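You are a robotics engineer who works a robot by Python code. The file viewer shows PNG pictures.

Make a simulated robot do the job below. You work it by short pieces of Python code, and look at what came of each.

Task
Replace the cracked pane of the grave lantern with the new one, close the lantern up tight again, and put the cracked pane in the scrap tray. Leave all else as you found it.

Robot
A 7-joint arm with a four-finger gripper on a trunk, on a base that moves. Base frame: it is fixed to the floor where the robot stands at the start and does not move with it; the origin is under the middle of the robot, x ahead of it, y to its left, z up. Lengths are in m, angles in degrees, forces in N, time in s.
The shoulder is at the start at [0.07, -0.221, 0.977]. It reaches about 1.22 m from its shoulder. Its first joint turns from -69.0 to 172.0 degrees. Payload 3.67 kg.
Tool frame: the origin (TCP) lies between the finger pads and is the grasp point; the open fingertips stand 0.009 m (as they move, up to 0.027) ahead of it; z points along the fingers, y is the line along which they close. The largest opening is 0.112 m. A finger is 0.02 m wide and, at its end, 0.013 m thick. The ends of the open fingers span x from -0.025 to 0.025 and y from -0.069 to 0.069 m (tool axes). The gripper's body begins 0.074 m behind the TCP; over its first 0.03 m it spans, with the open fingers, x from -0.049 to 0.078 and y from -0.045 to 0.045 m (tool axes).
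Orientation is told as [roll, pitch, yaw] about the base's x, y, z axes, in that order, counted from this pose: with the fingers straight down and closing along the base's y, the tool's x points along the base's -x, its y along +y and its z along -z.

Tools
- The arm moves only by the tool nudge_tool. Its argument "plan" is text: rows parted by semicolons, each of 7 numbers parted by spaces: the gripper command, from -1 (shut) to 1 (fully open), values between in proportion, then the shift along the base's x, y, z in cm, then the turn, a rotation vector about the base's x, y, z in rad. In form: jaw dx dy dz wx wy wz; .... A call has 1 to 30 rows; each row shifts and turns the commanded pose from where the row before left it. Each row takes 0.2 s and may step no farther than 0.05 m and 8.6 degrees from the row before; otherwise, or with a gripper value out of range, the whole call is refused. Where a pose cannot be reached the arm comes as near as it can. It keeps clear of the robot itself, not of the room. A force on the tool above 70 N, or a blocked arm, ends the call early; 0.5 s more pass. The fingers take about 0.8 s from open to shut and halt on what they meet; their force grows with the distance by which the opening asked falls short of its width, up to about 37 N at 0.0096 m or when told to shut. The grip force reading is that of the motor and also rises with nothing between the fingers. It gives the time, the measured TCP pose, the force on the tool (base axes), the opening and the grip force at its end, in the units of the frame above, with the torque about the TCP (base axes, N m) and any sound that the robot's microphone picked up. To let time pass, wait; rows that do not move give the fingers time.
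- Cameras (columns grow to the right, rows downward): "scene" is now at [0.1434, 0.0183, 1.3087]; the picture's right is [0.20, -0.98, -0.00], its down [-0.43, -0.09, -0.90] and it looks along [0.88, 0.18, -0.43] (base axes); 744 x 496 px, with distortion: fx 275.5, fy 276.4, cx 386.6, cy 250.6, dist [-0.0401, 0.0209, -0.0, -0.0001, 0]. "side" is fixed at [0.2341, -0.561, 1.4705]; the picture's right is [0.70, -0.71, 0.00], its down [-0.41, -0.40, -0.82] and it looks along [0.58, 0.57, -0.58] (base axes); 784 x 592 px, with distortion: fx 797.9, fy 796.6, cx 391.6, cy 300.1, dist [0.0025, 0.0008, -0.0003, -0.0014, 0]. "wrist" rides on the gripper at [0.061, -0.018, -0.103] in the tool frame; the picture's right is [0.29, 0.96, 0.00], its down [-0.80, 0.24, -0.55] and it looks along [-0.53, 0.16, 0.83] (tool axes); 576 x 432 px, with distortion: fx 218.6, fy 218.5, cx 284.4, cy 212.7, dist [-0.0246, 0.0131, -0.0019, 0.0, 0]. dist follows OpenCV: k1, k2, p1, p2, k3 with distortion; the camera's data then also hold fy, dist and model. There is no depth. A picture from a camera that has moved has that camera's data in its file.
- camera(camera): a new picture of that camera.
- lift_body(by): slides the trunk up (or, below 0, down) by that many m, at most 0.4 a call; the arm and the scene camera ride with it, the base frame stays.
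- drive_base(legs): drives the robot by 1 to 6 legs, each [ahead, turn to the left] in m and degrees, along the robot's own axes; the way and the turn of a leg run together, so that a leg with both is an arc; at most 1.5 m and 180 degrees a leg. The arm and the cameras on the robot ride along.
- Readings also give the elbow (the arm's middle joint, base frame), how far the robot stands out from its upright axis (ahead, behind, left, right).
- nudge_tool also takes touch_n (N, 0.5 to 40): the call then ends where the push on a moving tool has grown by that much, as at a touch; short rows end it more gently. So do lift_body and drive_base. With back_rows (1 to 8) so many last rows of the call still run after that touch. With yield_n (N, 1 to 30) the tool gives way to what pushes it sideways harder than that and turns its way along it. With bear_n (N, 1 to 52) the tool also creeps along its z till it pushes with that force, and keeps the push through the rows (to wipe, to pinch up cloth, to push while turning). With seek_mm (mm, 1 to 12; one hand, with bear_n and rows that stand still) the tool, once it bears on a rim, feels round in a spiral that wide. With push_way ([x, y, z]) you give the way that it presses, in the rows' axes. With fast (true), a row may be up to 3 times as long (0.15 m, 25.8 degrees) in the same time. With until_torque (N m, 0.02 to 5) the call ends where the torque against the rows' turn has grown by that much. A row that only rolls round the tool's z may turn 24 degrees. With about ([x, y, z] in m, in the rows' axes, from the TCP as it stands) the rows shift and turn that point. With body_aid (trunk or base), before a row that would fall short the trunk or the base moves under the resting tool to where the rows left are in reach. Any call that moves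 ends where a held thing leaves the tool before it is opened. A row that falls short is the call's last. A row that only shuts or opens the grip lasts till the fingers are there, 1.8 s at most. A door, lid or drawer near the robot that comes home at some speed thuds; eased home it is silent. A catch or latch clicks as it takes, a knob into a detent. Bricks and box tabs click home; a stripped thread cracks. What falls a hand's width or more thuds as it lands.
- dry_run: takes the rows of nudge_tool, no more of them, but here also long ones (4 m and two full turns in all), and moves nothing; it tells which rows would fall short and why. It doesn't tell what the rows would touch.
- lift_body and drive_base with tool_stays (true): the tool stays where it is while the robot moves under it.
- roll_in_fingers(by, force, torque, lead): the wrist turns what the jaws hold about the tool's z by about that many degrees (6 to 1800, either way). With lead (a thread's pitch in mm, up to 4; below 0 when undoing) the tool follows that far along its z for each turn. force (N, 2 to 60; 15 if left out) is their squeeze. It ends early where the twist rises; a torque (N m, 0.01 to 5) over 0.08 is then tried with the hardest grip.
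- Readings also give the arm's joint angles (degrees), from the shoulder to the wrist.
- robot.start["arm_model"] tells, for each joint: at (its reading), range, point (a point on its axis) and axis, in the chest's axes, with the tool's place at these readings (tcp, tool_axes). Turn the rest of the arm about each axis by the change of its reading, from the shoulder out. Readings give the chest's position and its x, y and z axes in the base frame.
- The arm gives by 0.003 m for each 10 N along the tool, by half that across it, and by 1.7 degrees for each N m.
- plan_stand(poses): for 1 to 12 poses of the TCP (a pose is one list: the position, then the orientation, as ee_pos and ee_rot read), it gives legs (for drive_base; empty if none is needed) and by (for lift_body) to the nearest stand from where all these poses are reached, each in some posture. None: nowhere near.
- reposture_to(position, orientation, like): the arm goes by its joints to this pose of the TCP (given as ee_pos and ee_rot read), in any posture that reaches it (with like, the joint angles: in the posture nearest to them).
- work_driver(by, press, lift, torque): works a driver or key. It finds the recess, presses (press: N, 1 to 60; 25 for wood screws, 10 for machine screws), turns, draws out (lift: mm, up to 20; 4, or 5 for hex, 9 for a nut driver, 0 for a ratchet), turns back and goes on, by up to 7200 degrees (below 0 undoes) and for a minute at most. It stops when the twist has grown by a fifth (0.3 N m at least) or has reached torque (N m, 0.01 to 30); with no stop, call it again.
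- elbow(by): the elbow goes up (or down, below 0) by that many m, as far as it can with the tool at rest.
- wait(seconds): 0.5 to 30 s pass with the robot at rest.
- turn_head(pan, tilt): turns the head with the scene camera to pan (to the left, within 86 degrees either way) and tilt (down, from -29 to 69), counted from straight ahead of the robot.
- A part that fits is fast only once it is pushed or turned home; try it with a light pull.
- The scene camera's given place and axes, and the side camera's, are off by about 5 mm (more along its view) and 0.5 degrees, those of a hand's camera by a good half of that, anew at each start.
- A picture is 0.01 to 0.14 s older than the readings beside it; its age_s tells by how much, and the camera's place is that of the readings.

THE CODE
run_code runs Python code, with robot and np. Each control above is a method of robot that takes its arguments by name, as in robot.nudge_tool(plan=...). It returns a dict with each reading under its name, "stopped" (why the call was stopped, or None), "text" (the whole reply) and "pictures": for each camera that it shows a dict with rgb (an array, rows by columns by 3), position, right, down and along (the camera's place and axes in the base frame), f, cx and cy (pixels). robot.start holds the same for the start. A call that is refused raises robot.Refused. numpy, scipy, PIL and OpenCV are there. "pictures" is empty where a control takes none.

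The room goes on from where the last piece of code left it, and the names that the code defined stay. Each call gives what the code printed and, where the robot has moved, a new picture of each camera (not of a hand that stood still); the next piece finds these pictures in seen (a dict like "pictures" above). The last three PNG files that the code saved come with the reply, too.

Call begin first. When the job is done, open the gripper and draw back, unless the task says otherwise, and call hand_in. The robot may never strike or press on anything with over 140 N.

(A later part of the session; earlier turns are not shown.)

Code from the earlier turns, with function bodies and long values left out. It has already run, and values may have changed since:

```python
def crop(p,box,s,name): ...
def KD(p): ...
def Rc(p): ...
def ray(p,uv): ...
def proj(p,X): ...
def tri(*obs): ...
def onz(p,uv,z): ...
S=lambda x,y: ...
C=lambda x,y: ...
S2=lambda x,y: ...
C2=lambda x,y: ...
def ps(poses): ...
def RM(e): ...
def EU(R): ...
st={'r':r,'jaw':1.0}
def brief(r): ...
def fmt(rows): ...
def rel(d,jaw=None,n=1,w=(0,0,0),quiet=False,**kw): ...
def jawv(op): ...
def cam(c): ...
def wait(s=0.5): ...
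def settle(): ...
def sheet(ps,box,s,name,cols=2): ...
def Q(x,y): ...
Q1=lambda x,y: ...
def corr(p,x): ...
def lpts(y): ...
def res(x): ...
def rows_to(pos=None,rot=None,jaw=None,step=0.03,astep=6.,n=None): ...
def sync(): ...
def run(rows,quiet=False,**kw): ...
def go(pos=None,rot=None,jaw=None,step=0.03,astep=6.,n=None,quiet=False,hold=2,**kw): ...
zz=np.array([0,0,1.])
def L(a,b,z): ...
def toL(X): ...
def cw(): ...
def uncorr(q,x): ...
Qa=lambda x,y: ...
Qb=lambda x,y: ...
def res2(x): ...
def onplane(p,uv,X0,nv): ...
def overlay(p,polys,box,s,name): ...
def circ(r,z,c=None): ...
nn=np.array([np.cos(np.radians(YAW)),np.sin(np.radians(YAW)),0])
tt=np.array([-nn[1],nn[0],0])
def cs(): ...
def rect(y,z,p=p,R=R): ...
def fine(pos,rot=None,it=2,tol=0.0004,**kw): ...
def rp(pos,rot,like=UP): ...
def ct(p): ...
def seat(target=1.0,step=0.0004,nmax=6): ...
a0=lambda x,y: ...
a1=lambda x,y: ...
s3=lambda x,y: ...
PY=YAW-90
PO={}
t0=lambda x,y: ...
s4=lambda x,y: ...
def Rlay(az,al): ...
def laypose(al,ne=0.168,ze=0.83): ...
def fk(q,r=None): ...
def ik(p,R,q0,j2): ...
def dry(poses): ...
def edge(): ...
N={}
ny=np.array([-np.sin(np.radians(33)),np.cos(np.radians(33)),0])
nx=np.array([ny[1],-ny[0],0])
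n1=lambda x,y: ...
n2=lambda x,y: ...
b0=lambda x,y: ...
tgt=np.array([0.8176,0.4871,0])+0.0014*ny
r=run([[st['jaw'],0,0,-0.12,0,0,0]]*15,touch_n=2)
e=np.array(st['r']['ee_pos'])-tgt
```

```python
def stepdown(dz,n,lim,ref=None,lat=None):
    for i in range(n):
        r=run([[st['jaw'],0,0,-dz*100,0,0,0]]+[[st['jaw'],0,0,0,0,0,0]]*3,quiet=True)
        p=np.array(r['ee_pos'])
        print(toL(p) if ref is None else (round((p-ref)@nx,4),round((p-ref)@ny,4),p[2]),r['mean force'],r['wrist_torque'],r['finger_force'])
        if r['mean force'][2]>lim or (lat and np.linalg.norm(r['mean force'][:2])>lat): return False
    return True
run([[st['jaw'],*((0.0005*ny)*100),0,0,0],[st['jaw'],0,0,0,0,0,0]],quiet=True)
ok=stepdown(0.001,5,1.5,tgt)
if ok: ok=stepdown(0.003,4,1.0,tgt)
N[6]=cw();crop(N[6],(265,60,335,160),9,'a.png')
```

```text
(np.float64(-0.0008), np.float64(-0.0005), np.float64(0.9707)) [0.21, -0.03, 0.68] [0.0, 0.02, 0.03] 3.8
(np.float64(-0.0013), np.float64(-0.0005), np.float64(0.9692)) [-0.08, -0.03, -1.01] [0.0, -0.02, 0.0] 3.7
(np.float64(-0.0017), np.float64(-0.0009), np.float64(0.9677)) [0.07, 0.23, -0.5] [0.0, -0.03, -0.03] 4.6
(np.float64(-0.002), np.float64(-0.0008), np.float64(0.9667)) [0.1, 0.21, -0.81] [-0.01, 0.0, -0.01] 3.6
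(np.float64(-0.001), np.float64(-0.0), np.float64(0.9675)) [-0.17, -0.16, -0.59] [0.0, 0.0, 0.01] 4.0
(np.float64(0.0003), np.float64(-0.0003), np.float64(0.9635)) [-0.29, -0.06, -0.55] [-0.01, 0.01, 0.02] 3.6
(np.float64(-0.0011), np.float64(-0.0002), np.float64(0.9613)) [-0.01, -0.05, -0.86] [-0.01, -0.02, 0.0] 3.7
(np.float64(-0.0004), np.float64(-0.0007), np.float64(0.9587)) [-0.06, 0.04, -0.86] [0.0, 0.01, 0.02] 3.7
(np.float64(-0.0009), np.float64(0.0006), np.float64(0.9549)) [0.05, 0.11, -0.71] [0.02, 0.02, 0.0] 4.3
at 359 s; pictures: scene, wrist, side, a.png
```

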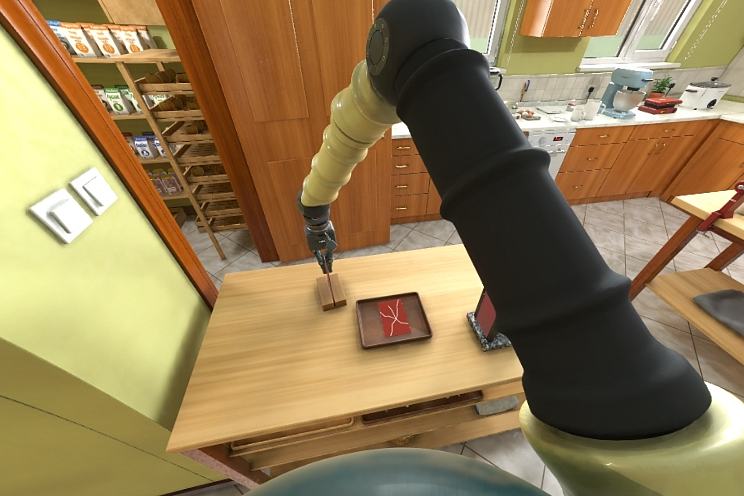

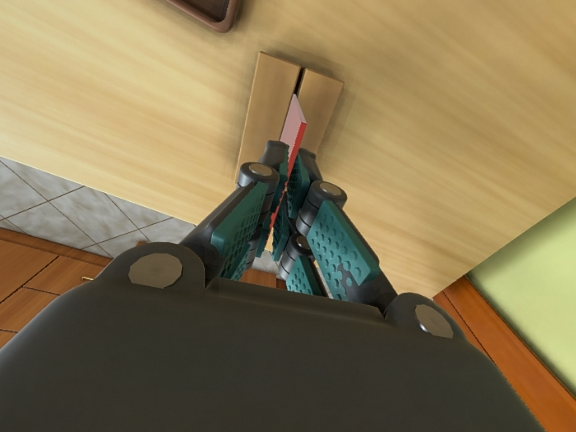

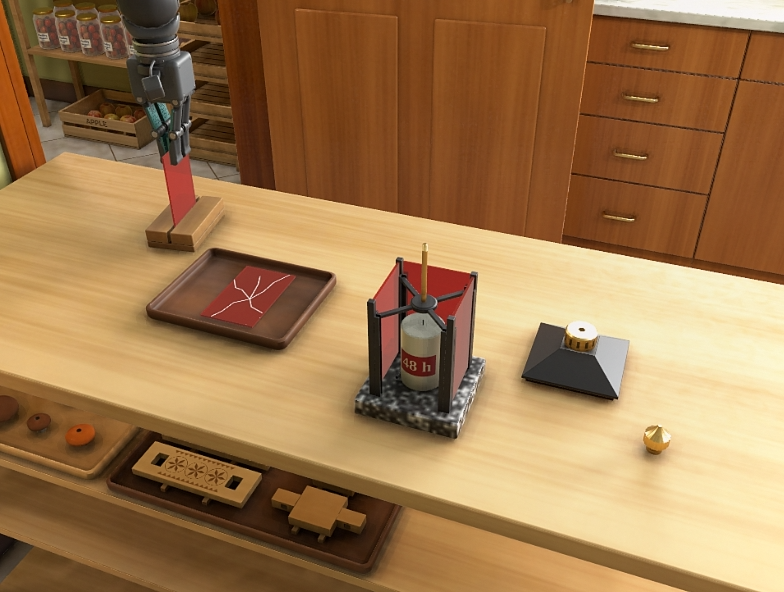

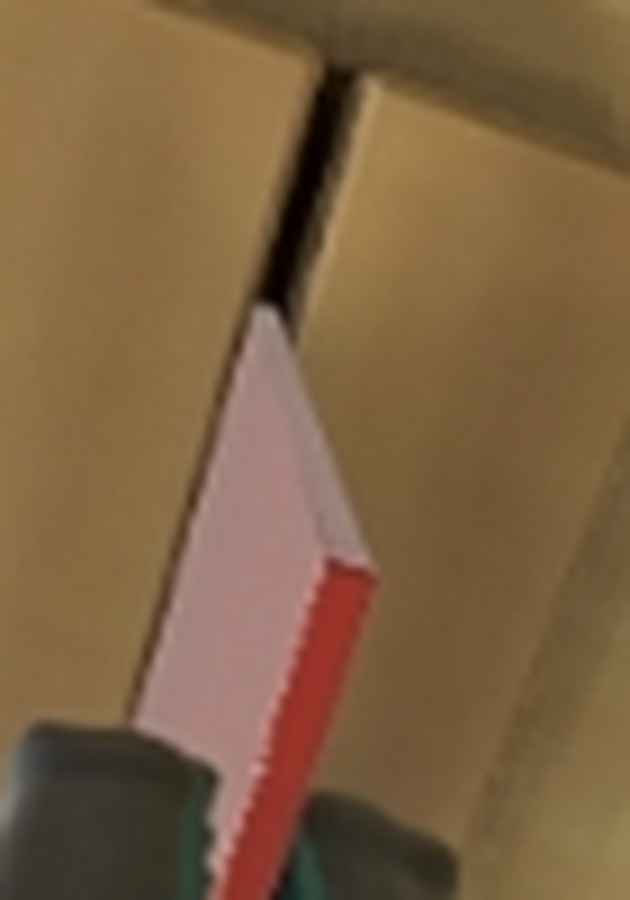

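```python
stepdown(0.0007,2,0.2,tgt)
r=run([[-1,0,0,0,0,0,0]]*6)
if r['finger_force']>20:
    r=rel([0,0,0.03],n=12,touch_n=4)
    if not r['stopped']: r=rel([0,0,0.06],n=5)
    wait(0.6)
N[4]=cw();sheet([PO['w4'],N[4]],(265,70,335,160),9,'a.png')
```

```text
(np.float64(-0.0012), np.float64(0.0003), np.float64(0.9547)) [-0.36, -0.09, -0.94] [0.04, -0.03, 0.05] 3.3
(np.float64(-0.0011), np.float64(0.0004), np.float64(0.9547)) [-0.08, 0.01, -0.64] [-0.02, -0.02, 0.0] 3.7
t 362.0 pos [0.8157, 0.488, 0.9547] rot [0.1, -0.1, 32.3] F [0.1, 0.6, -0.9] T [0.0, -0.02, 0.02] open 0.0034 ff 4.1 stop None
   > mean force: [0.01, 0.2, -1.03]
   > joints allow a turn about the tool's z of: [60.0, -220.0]
at 362 s; pictures: scene, wrist, side, a.png
```

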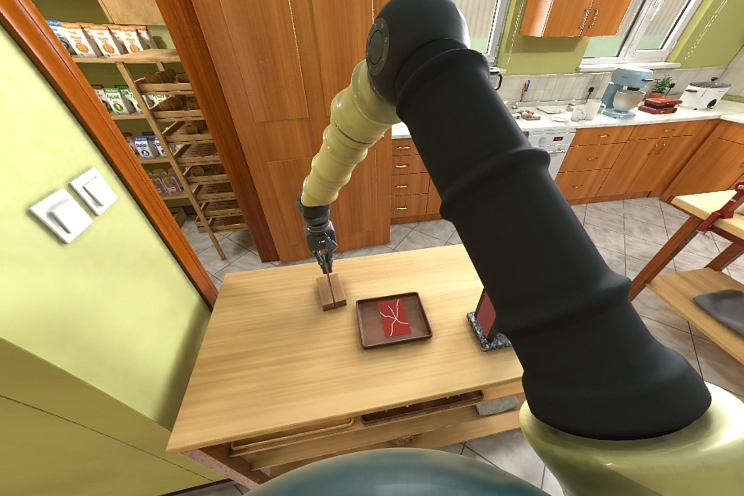

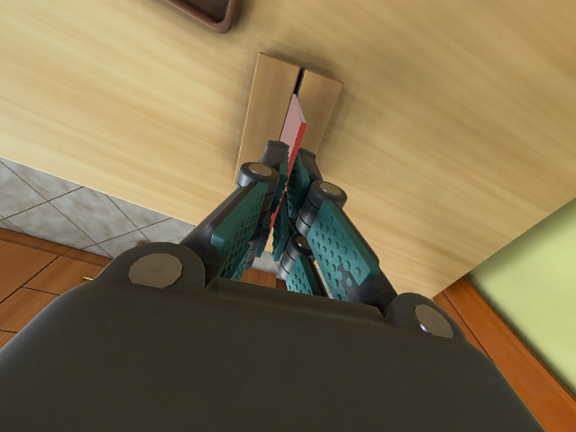

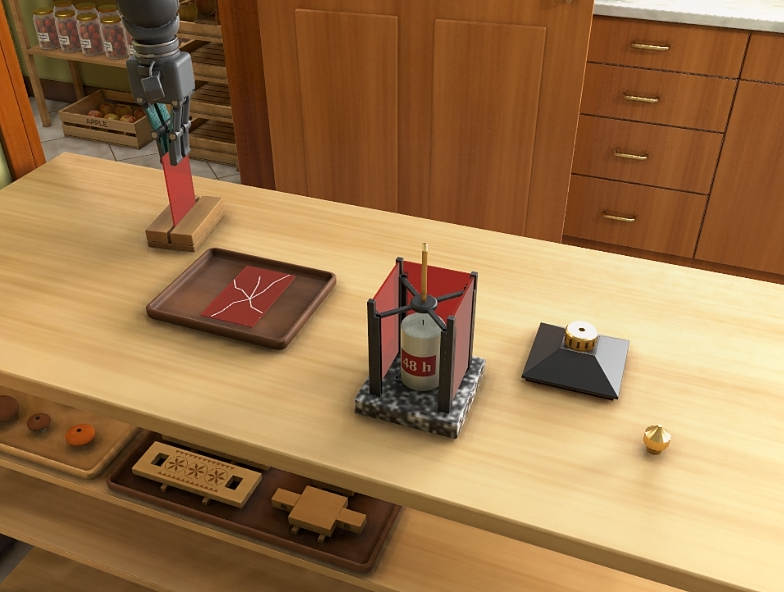

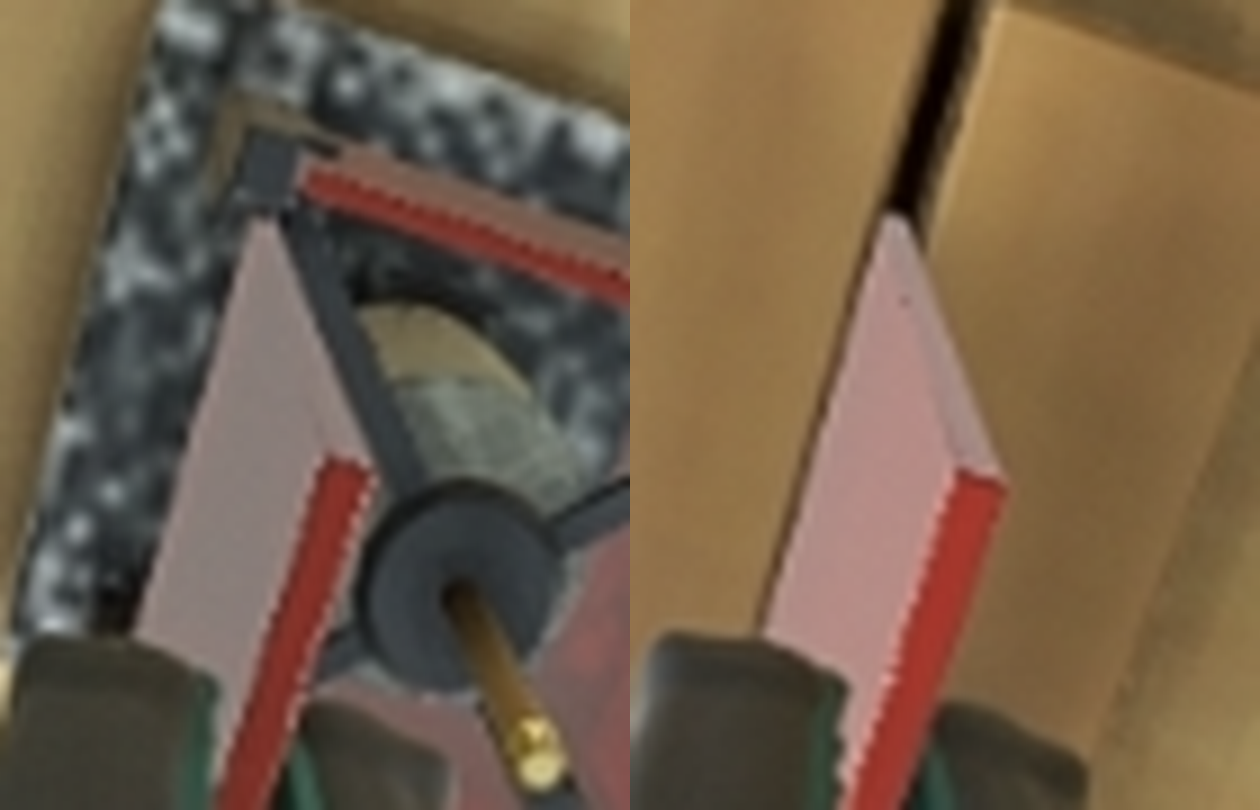

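```python
stepdown(0.0007,3,0.0,tgt)
r=run([[jawv(0.012),0,0,0,0,0,0]]*4)
r=run([[-1,0,0,0,0,0,0]]*6)
if r['finger_force']>20:
    r=rel([0,0,0.03],n=12,touch_n=4)
    if not r['stopped']: r=rel([0,0,0.06],n=5)
    wait(0.6)
N[4]=cw();sheet([PO['w4'],N[4]],(265,70,335,160),9,'a.png')
```

```text
(np.float64(-0.0007), np.float64(-0.0004), np.float64(0.9558)) [0.07, -0.07, -0.74] [-0.03, -0.03, -0.01] 3.9
(np.float64(-0.0015), np.float64(-0.0006), np.float64(0.9529)) [0.09, 0.16, -1.08] [0.02, -0.03, -0.02] 3.6
(np.float64(-0.0013), np.float64(-0.0007), np.float64(0.9526)) [-0.09, 0.04, -0.38] [-0.02, -0.02, 0.0] 4.2
t 365.9 pos [0.8162, 0.4873, 0.9513] rot [0.1, 0.0, 32.3] F [-0.9, 0.0, 0.4] T [0.04, -0.01, -0.02] open 0.0117 ff 0.1 stop None
   > mean force: [0.0, 0.05, -0.11]
   > joints allow a turn about the tool's z of: [60.0, -220.0]
t 367.5 pos [0.8165, 0.4873, 0.9511] rot [0.1, 0.0, 32.3] F [-0.6, 0.0, -0.4] T [-0.01, 0.01, 0.06] open 0.0031 ff 33.8 stop None
   > mean force: [-0.18, -0.02, 0.08]
   > joints allow a turn about the tool's z of: [60.0, -220.0]
t 370.3 pos [0.8171, 0.4878, 0.9809] rot [0.1, 0.0, 32.3] F [0.1, -0.3, -0.6] T [-0.03, -0.02, 0.01] open 0.0031 ff 33.7 stop None
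   > joints allow a turn about the tool's z of: [50.0, -220.0]
t 371.8 pos [0.8155, 0.4856, 1.0423] rot [0.1, 0.0, 32.3] F [0.5, 0.3, -1.0] T [-0.02, 0.0, 0.0] open 0.0031 ff 33.5 stop None
   > joints allow a turn about the tool's z of: [50.0, -220.0]
t 372.4 pos [0.8157, 0.4856, 1.042] rot [0.1, 0.0, 32.3] F [0.4, 0.2, -0.9] T [-0.01, 0.03, -0.03] open 0.0031 ff 33.4 stop None
   > mean force: [-0.3, -0.1, -0.89]
at 372 s; pictures: scene, wrist, side, a.png
```

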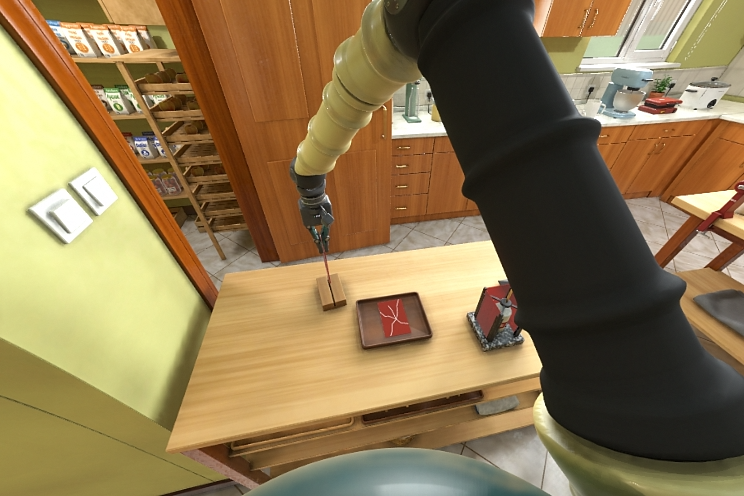

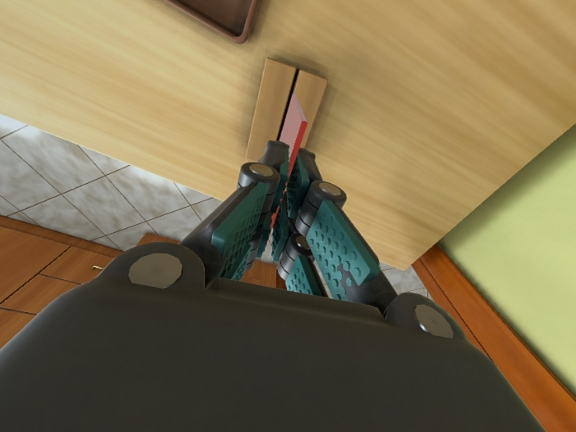

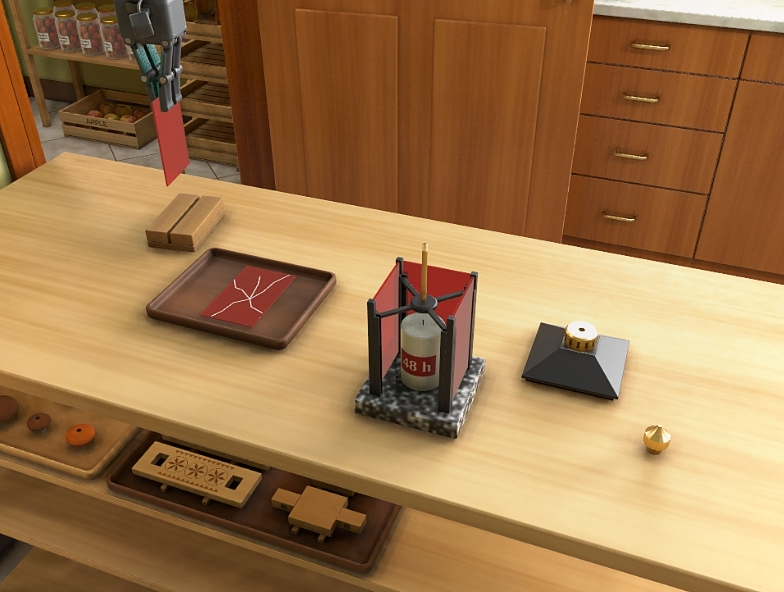

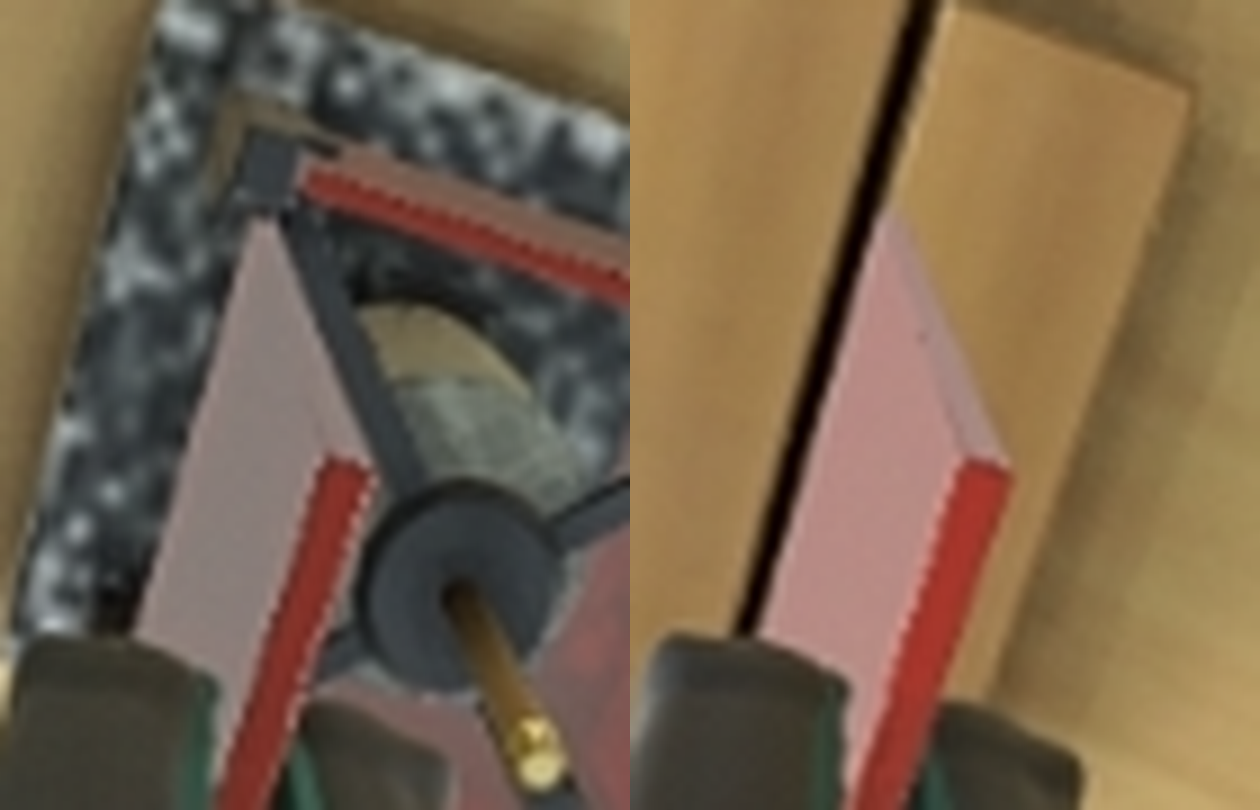

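```python
go(np.array([0.8157,0.4856,1.12]),quiet=True,hold=0)
q,e,el=ik(L(0.06,0.22,1.18),RM([0,0,-20]),[156,18,14,118,-31,-46,70],12);print(q,e,el)
rp(L(0.06,0.22,1.18),[0,0,-20],like=[float(x) for x in q])
q,e,el=ik(L(-0.046,0,1.19),RM([0,0,PY]),[165,0,-28,125,8,-44,54],2);print(q,e,el)
rp(L(-0.046,0,1.19),[0,0,PY],like=[float(x) for x in q])
go(L(-0.0462,-0.001,1.118),step=0.012)
print(toL(st['r']['ee_pos']),st['r']['joint angles'])
N[7]=cw();N[8]=cs()
sheet([PO['w3'],N[7]],(265,70,335,160),9,'a.png')
sheet([PO['s3'],N[8]],(355,170,485,360),5,'b.png')
```

```text
[160.6  12.    9.  120.6 -20.9 -43.5  62.3] 0.0 [ 0.484 -0.068  1.726]
t 375.8 pos [0.7553, 0.1604, 1.1798] rot [0.1, 0.0, -19.9] F [0.5, 0.2, -0.1] T [0.0, 0.01, 0.01] open 0.0031 ff 33.7 stop None
[160.9, 10.4, 8.0, 120.6, -18.2, -42.9, 59.8] [0.4799, -0.0594, 1.7296]
[166.4   2.  -27.6 126.7   7.  -40.5  55.4] 0.0 [ 0.414 -0.025  1.753]
t 377.8 pos [0.7482, -0.0829, 1.1905] rot [-0.1, 0.0, -66.0] F [0.4, 0.3, -1.0] T [0.02, -0.03, 0.01] open 0.0031 ff 33.5 stop None
[166.4, 2.1, -27.6, 126.6, 6.8, -40.5, 55.5] [0.4137, -0.0278, 1.7508]
t 379.8 pos [0.7482, -0.085, 1.1162] rot [-0.1, 0.0, -65.9] F [0.3, 0.0, -0.2] T [0.0, 0.0, -0.02] open 0.0031 ff 33.7 stop None
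   > mean force: [0.0, -0.04, -0.89]
   > joints allow a turn about the tool's z of: [100.0, -270.0]
[-0.0465 -0.0023  1.1162] [160.0, 5.5, -26.4, 128.8, 7.8, -31.2, 54.6]
at 380 s; pictures: scene, wrist, side, a.png, b.png
```

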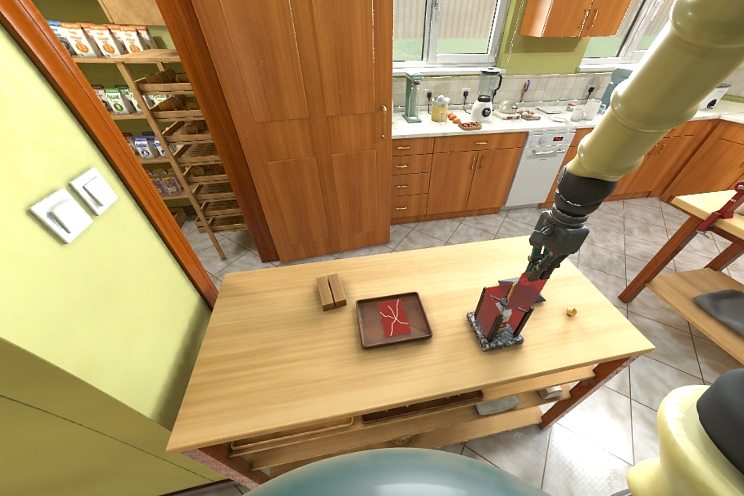

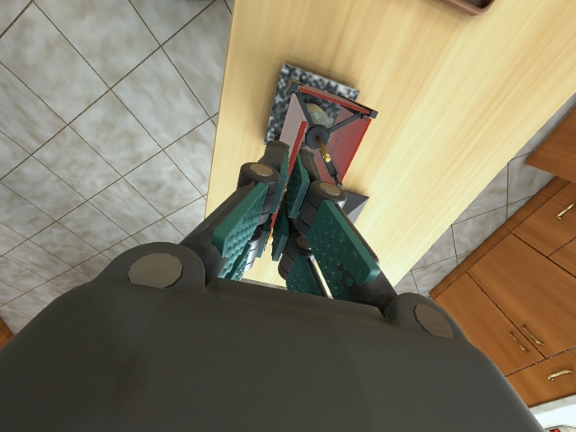

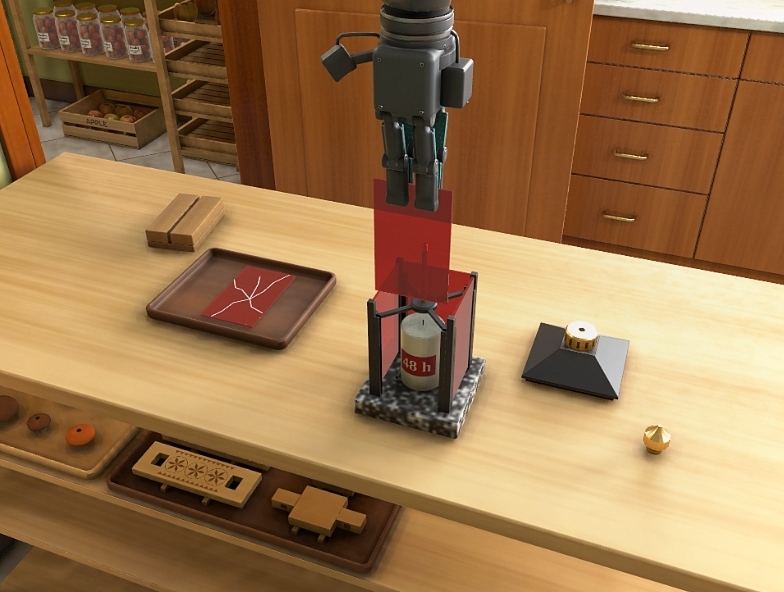

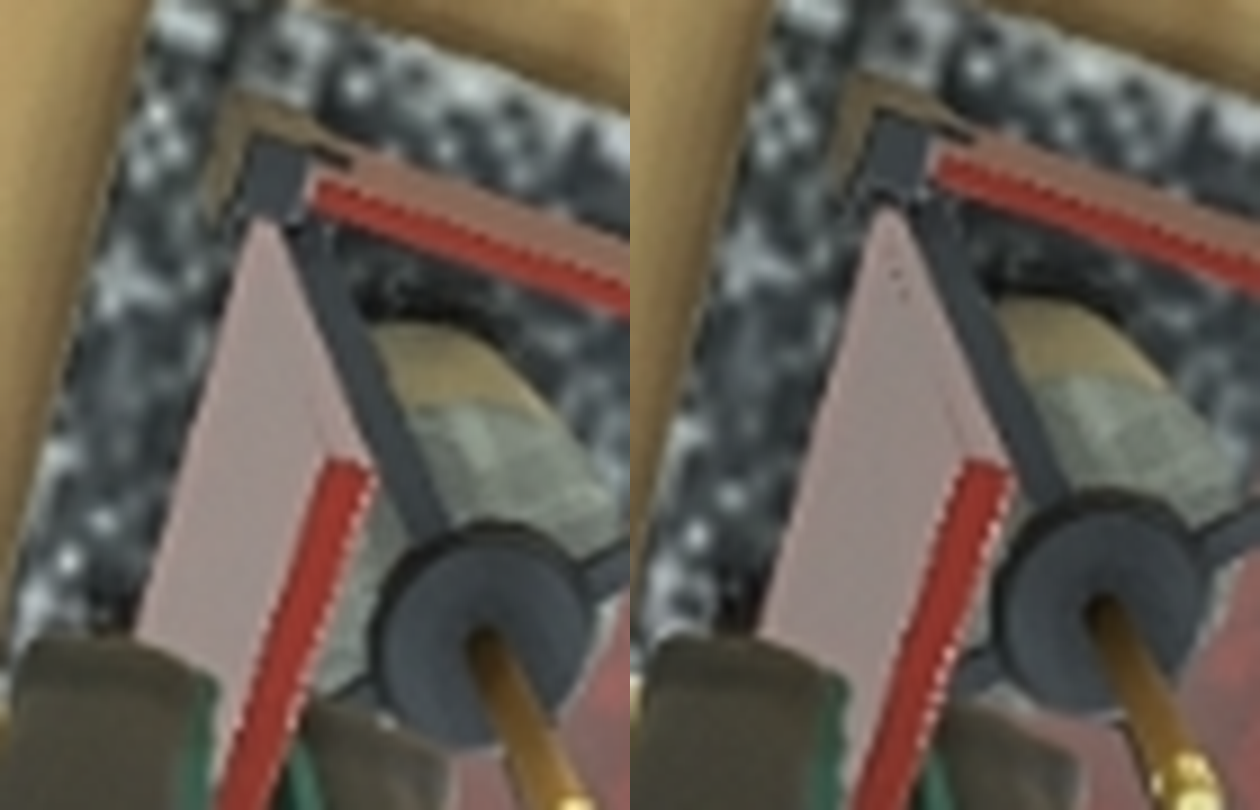

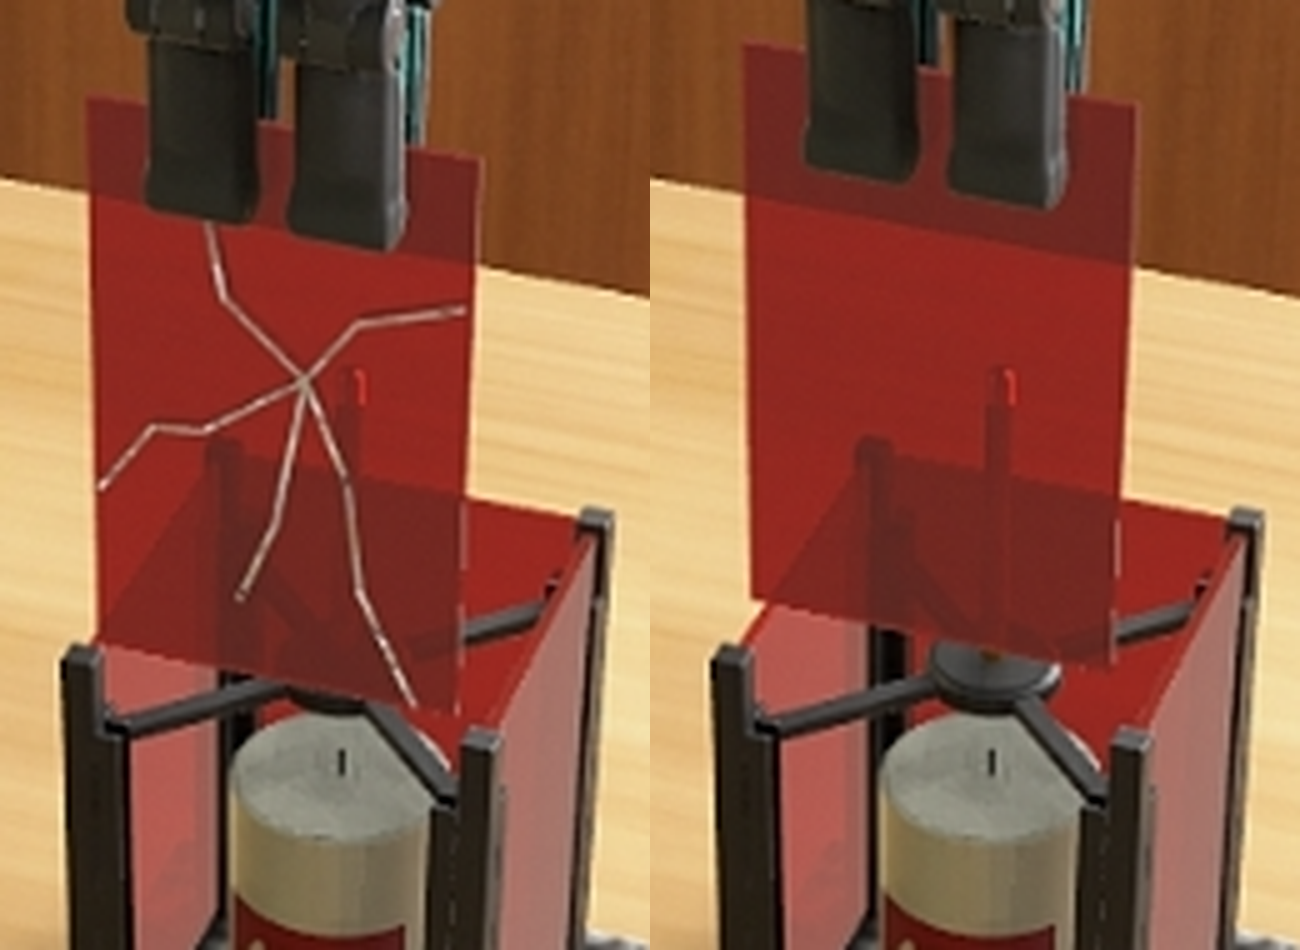

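```python
from scipy.ndimage import map_coordinates
def edgefit(p,A,B,ch=1,w=3,n=25,sign=0):
    img=p['rgb'][:,:,ch].astype(float);A=np.array(A,float);B=np.array(B,float);d=(B-A)/np.linalg.norm(B-A);nv=np.array([-d[1],d[0]])
    s=np.linspace(-w,w,int(w*20)+1);pts=[]
    for f in np.linspace(0,1,n):
        c=A+f*(B-A);v=map_coordinates(img,[c[1]+s*nv[1],c[0]+s*nv[0]],order=3,mode='nearest');g=np.gradient(v)
        g=np.abs(g) if sign==0 else np.maximum(g*sign,0)
        i=g.argmax();m=(np.abs(s-s[i])<1.0);o=(g[m]**2*s[m]).sum()/(g[m]**2).sum();pts.append((f,o))
    pts=np.array(pts);k=np.polyfit(pts[:,0],pts[:,1],1)
    for _ in range(2):
        e=np.abs(np.polyval(k,pts[:,0])-pts[:,1]);m=e<max(0.3,2*np.median(e));k=np.polyfit(pts[m,0],pts[m,1],1)
    return A+nv*k[1],B+nv*(k[0]+k[1])
def pane_side(p,ztop,zlo=None,tc=-0.0005):
    out=[]
    for t in (0.0408,-0.0412):
        z1=ztop-0.005;z0=max(ztop-0.128,0.985) if zlo is None else zlo
        if t<0: z0=max(z0,1.02)
        A,B=edgefit(p,*proj(p,[L(-0.047,t+tc,z1),L(-0.047,t+tc,z0)]))
        a,b=toL(onplane(p,A,L(-0.047,0,0),nn)),toL(onplane(p,B,L(-0.047,0,0),nn))
        out.append((a[1],b[1],round(np.degrees(np.arctan2(a[1]-b[1],a[2]-b[2])),2)))
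    A,B=edgefit(p,*proj(p,[L(-0.047,0.038,ztop-0.1335),L(-0.047,0.0,ztop-0.1335)]))
    return [tuple(float(x) for x in o) for o in out]
for k,z in (('s1',1.066),('s2',1.078),('s3',1.0965),('s4',1.127)): print(k,pane_side(PO[k],z))
print('new',pane_side(N[8],1.107,tc=-0.0015))
sheet([PO['w2'],PO['w3'],N[7]],(284,78,310,104),18,'a.png',cols=3)
```

```text
s1 [(0.0411, 0.0413, -0.15), (-0.0408, -0.0406, -0.28)]
s2 [(0.0412, 0.0412, 0.0), (-0.0408, -0.0406, -0.22)]
s3 [(0.0408, 0.0411, -0.16), (-0.0406, -0.0409, 0.24)]
s4 [(0.0416, 0.0419, -0.14), (-0.0398, -0.0403, 0.28)]
new [(0.0393, 0.0404, -0.54), (-0.0417, -0.0421, 0.28)]
at 380 s; pictures: a.png
```

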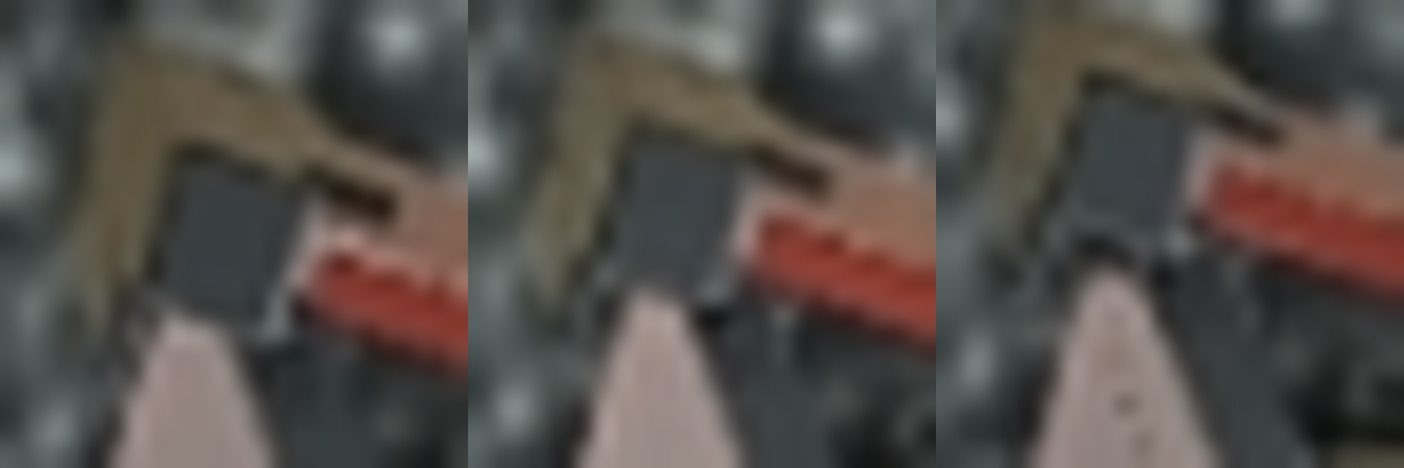

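```python
def pane_wrist(p,zt):
    q=ct(p);zb=zt+0.1335
    A,B=edgefit(p,*proj(q,[[0.034,-0.0015,zb],[0.0,-0.0015,zb]]),ch=0,w=2.5);yb=[onz(q,A,zb)[1],onz(q,B,zb)[1]]
    A,B=edgefit(p,*proj(q,[[0.040,-0.0015,zt],[0.026,-0.0015,zt]]),ch=1,w=2);yt=[onz(q,A,zt)[1],onz(q,B,zt)[1]]
    A,B=edgefit(p,*proj(q,[[0.042,0.0015,zt+0.01],[0.042,0.0015,zt+0.11]]),ch=0,w=2.5)
    e=[onplane(q,X,[0,0.0015,0],np.array([0,1.,0])).round(4) for X in (A,B)]
    return np.array(yb),np.array(yt),e
for k in ('w1','w2','w3','w4'): print(k,pane_wrist(PO[k],0.0105))
print('new',pane_wrist(N[7],0.0095))
```

```text
w1 (array([-0.0012, -0.0012]), array([-0.0018, -0.0019]), [array([0.0421, 0.0015, 0.0202]), array([0.0424, 0.0015, 0.1176])])
w2 (array([-0.0012, -0.0013]), array([-0.0018, -0.0019]), [array([0.0421, 0.0015, 0.02  ]), array([0.0424, 0.0015, 0.1179])])
w3 (array([-0.0011, -0.0013]), array([-0.0018, -0.0019]), [array([0.0421, 0.0015, 0.0201]), array([0.0423, 0.0015, 0.118 ])])
w4 (array([-0.0011, -0.0014]), array([-0.0018, -0.0019]), [array([0.0422, 0.0015, 0.0197]), array([0.0422, 0.0015, 0.1188])])
new (array([-0.002 , -0.0022]), array([-0.0015, -0.0015]), [array([0.0427, 0.0015, 0.017 ]), array([0.0425, 0.0015, 0.1158])])
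at 380 s; pictures: none, as the robot has not moved
```

```python
run([[-1,*((0.0012*tt-0.003*zz)*100),*(-np.radians(0.35)*tt)]]+[[-1,0,0,-0.3,0,0,0]]*2+[[-1,0,0,0,0,0,0]]*3)
print(toL(st['r']['ee_pos']))
N[7]=cw();N[8]=cs()
print(pane_side(N[8],1.098))
sheet([PO['w2'],PO['w3'],N[7]],(284,78,310,104),18,'a.png',cols=3)
sheet([PO['s3'],N[8]],(360,280,470,345),6,'b.png')
```

```text
t 381.2 pos [0.7469, -0.0826, 1.1084] rot [0.5, -0.1, -65.9] F [0.1, 0.4, 0.4] T [0.01, 0.0, 0.0] open 0.0031 ff 33.1 stop None
   > mean force: [-0.31, -0.05, -0.75]
   > joints allow a turn about the tool's z of: [110.0, -280.0]
[-4.6800e-02  5.0000e-04  1.1084e+00]
[(0.0411, 0.0412, -0.05), (-0.0403, -0.0406, 0.24)]
at 381 s; pictures: scene, wrist, side, a.png, b.png
```

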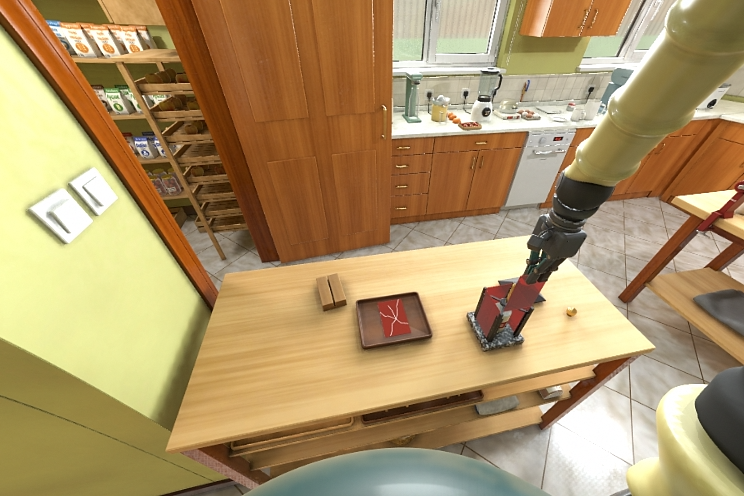

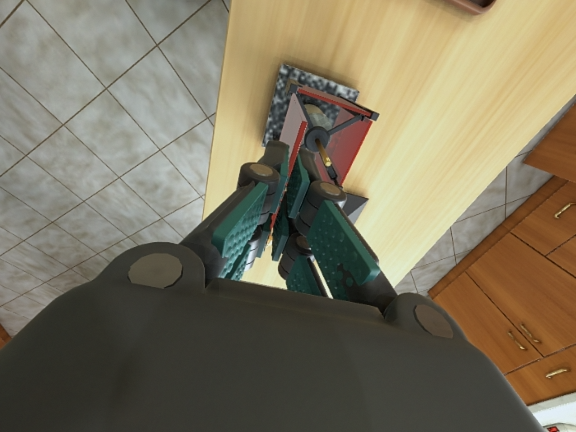

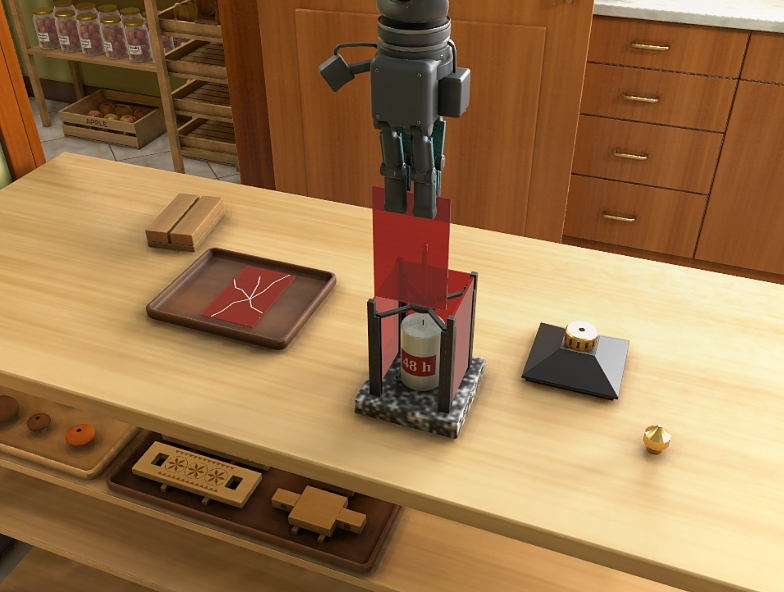

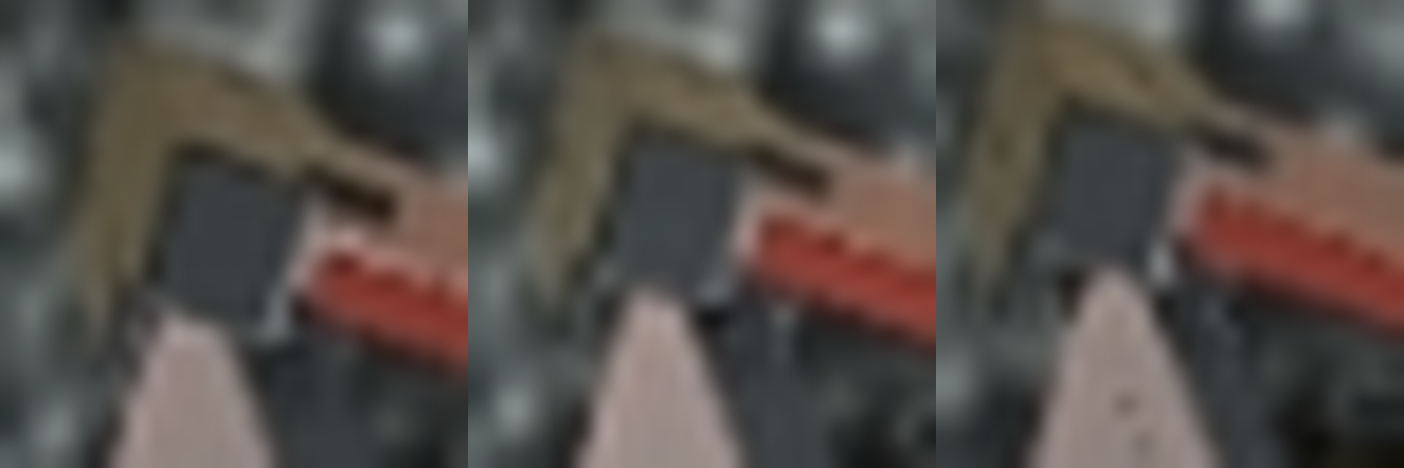

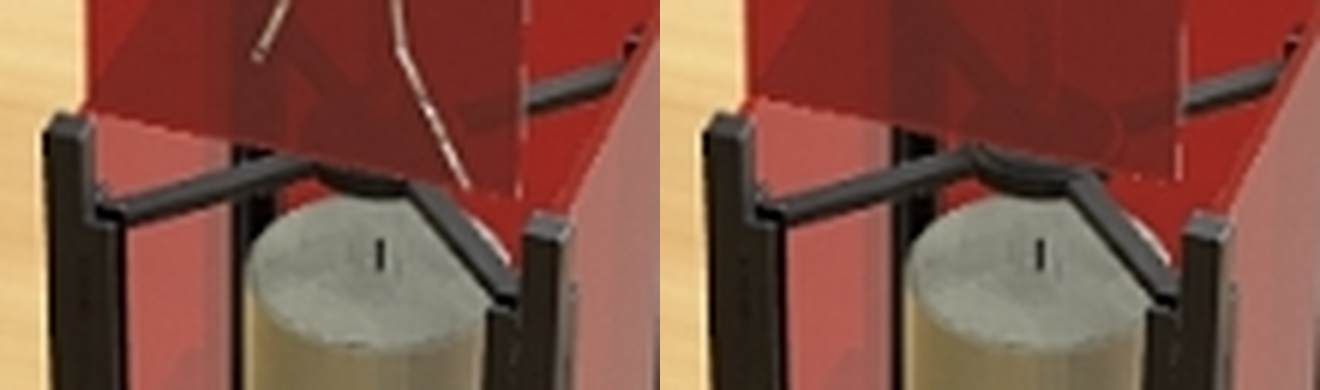

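```python
run([[-1,*((-0.0005*nn-0.0002*tt-0.002*zz)*100),*(np.radians(0.12)*tt)]]+[[-1,0,0,0,0,0,0]]*3)
ok=stepdown(0.0015,7,0.8,lat=2.0)
N[7]=cw();N[8]=cs()
print(st['r']['ee_rot'],pane_side(N[8],st['r']['ee_pos'][2]-0.0095))
sheet([PO['w2'],PO['w3'],N[7]],(284,78,310,104),18,'a.png',cols=3)
sheet([PO['s2'],N[8]],(360,280,470,345),6,'b.png')
```

```text
t 382.0 pos [0.7478, -0.0826, 1.1063] rot [0.5, -0.1, -65.9] F [-1.1, 0.1, -0.4] T [0.03, 0.02, 0.02] open 0.0031 ff 33.6 stop None
   > mean force: [0.11, -0.12, -1.38]
   > joints allow a turn about the tool's z of: [110.0, -280.0]
[-4.5900e-02 -4.0000e-04  1.1053e+00] [-0.47, -0.02, -0.86] [-0.01, 0.03, -0.01] 33.9
[-4.6000e-02 -1.0000e-04  1.1041e+00] [0.02, 0.18, -0.84] [-0.04, -0.03, 0.01] 33.4
[-4.5200e-02  5.0000e-04  1.1023e+00] [0.04, 0.06, -0.54] [0.0, -0.02, 0.02] 33.8
[-4.5900e-02 -4.0000e-04  1.1007e+00] [0.12, -0.43, -0.42] [0.01, -0.03, -0.01] 33.8
[-4.5400e-02  6.0000e-04  1.1006e+00] [0.33, -0.52, 2.96] [0.14, 0.01, -0.02] 33.4
[0.6, 0.1, -66.1] [(0.0418, 0.0421, -0.17), (-0.0397, -0.0398, 0.09)]
at 387 s; pictures: scene, wrist, side, a.png, b.png
```

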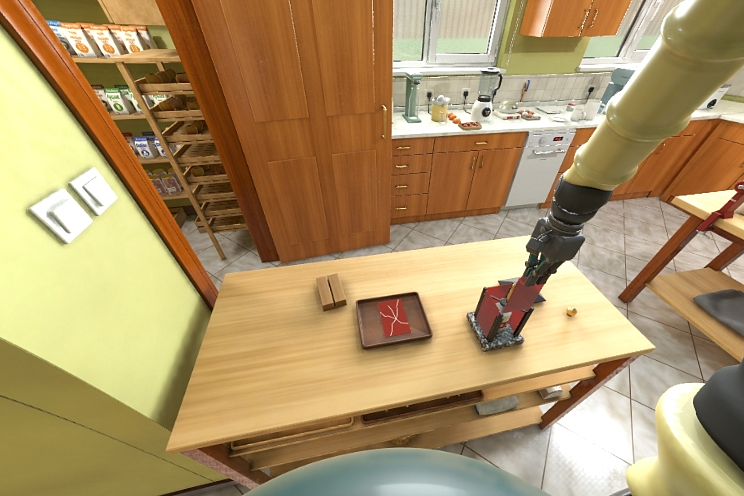

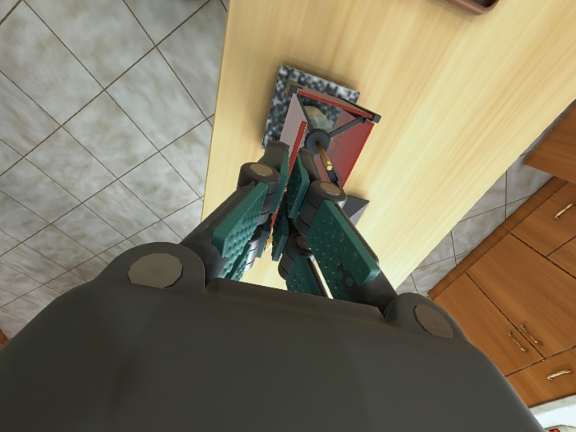

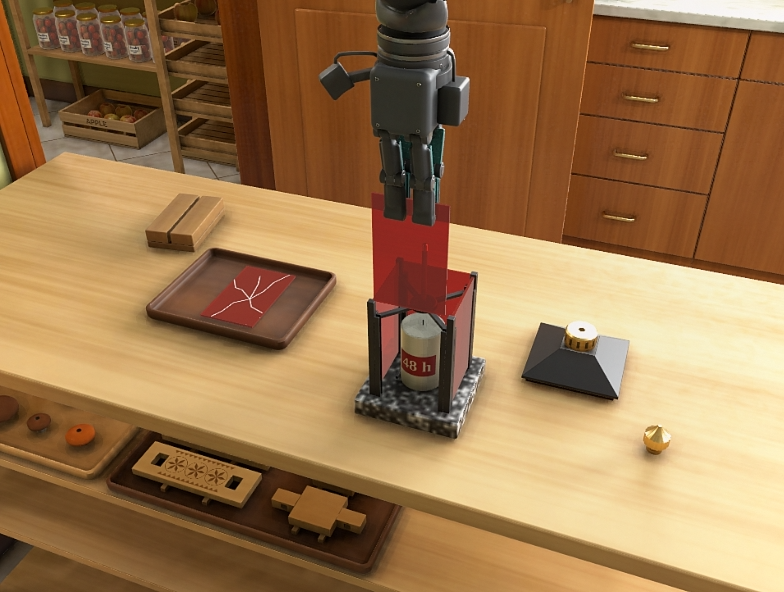

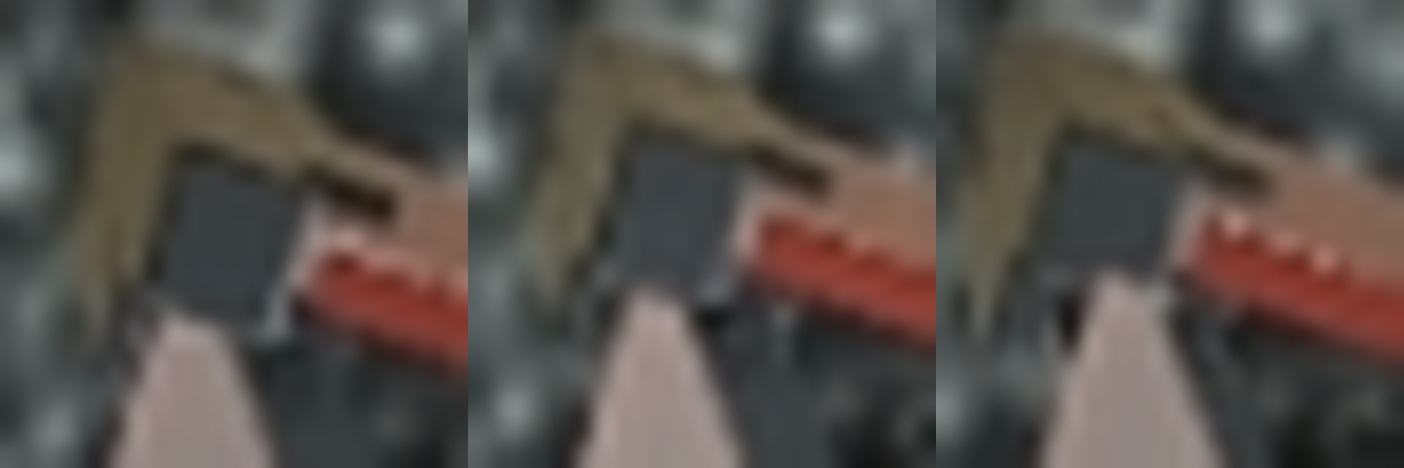

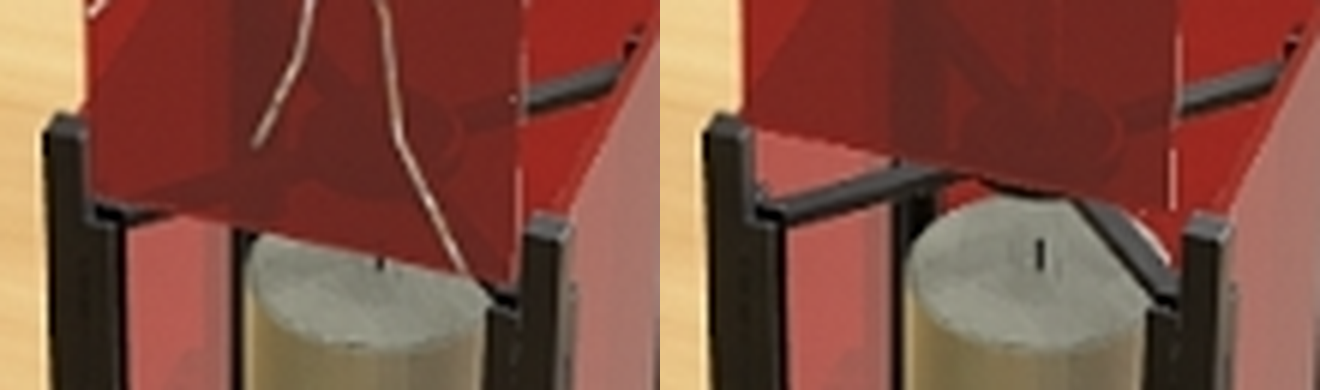

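```python
run([[-1,0,0,0.2,0,0,0],[-1,*((-0.0015*nn-0.0013*tt)*100),0,0,0]]+[[-1,0,0,0,0,0,0]]*3)
ok=stepdown(0.0012,7,0.8,lat=2.0)
N[7]=cw();N[8]=cs()
print(st['r']['ee_rot'],pane_side(N[8],st['r']['ee_pos'][2]-0.0095))
sheet([PO['w2'],PO['w3'],N[7]],(284,78,310,104),18,'a.png',cols=3)
sheet([PO['s2'],N[8]],(360,280,470,345),6,'b.png')
```

```text
t 387.6 pos [0.7462, -0.0849, 1.1017] rot [0.5, -0.1, -65.9] F [0.1, 0.2, -2.3] T [0.02, -0.01, 0.01] open 0.0031 ff 33.8 stop None
   > mean force: [-0.35, -0.07, -1.05]
   > joints allow a turn about the tool's z of: [110.0, -280.0]
[-0.0483 -0.0018  1.1003] [0.02, -0.04, -0.8] [0.04, 0.0, -0.01] 33.4
[-0.0472 -0.0016  1.0982] [0.2, 0.19, -0.56] [-0.01, -0.03, 0.02] 34.2
[-0.0472 -0.0023  1.0978] [-0.03, -0.36, -0.51] [-0.03, 0.01, 0.01] 33.2
[-0.0477 -0.0022  1.0962] [0.08, -0.06, -0.84] [-0.02, 0.02, 0.02] 33.1
[-0.0477 -0.0022  1.0962] [-0.02, 0.08, -0.72] [0.02, 0.01, -0.01] 33.3
[-0.0474 -0.0019  1.093 ] [-0.28, -0.12, -0.57] [0.01, 0.01, 0.03] 33.9
[-4.7200e-02 -1.0000e-04  1.0923e+00] [0.38, -0.1, -0.95] [-0.01, 0.03, 0.02] 33.6
[0.5, -0.1, -65.9] [(0.0411, 0.0411, 0.0), (-0.0409, -0.0407, -0.2)]
at 394 s; pictures: scene, wrist, side, a.png, b.png
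```

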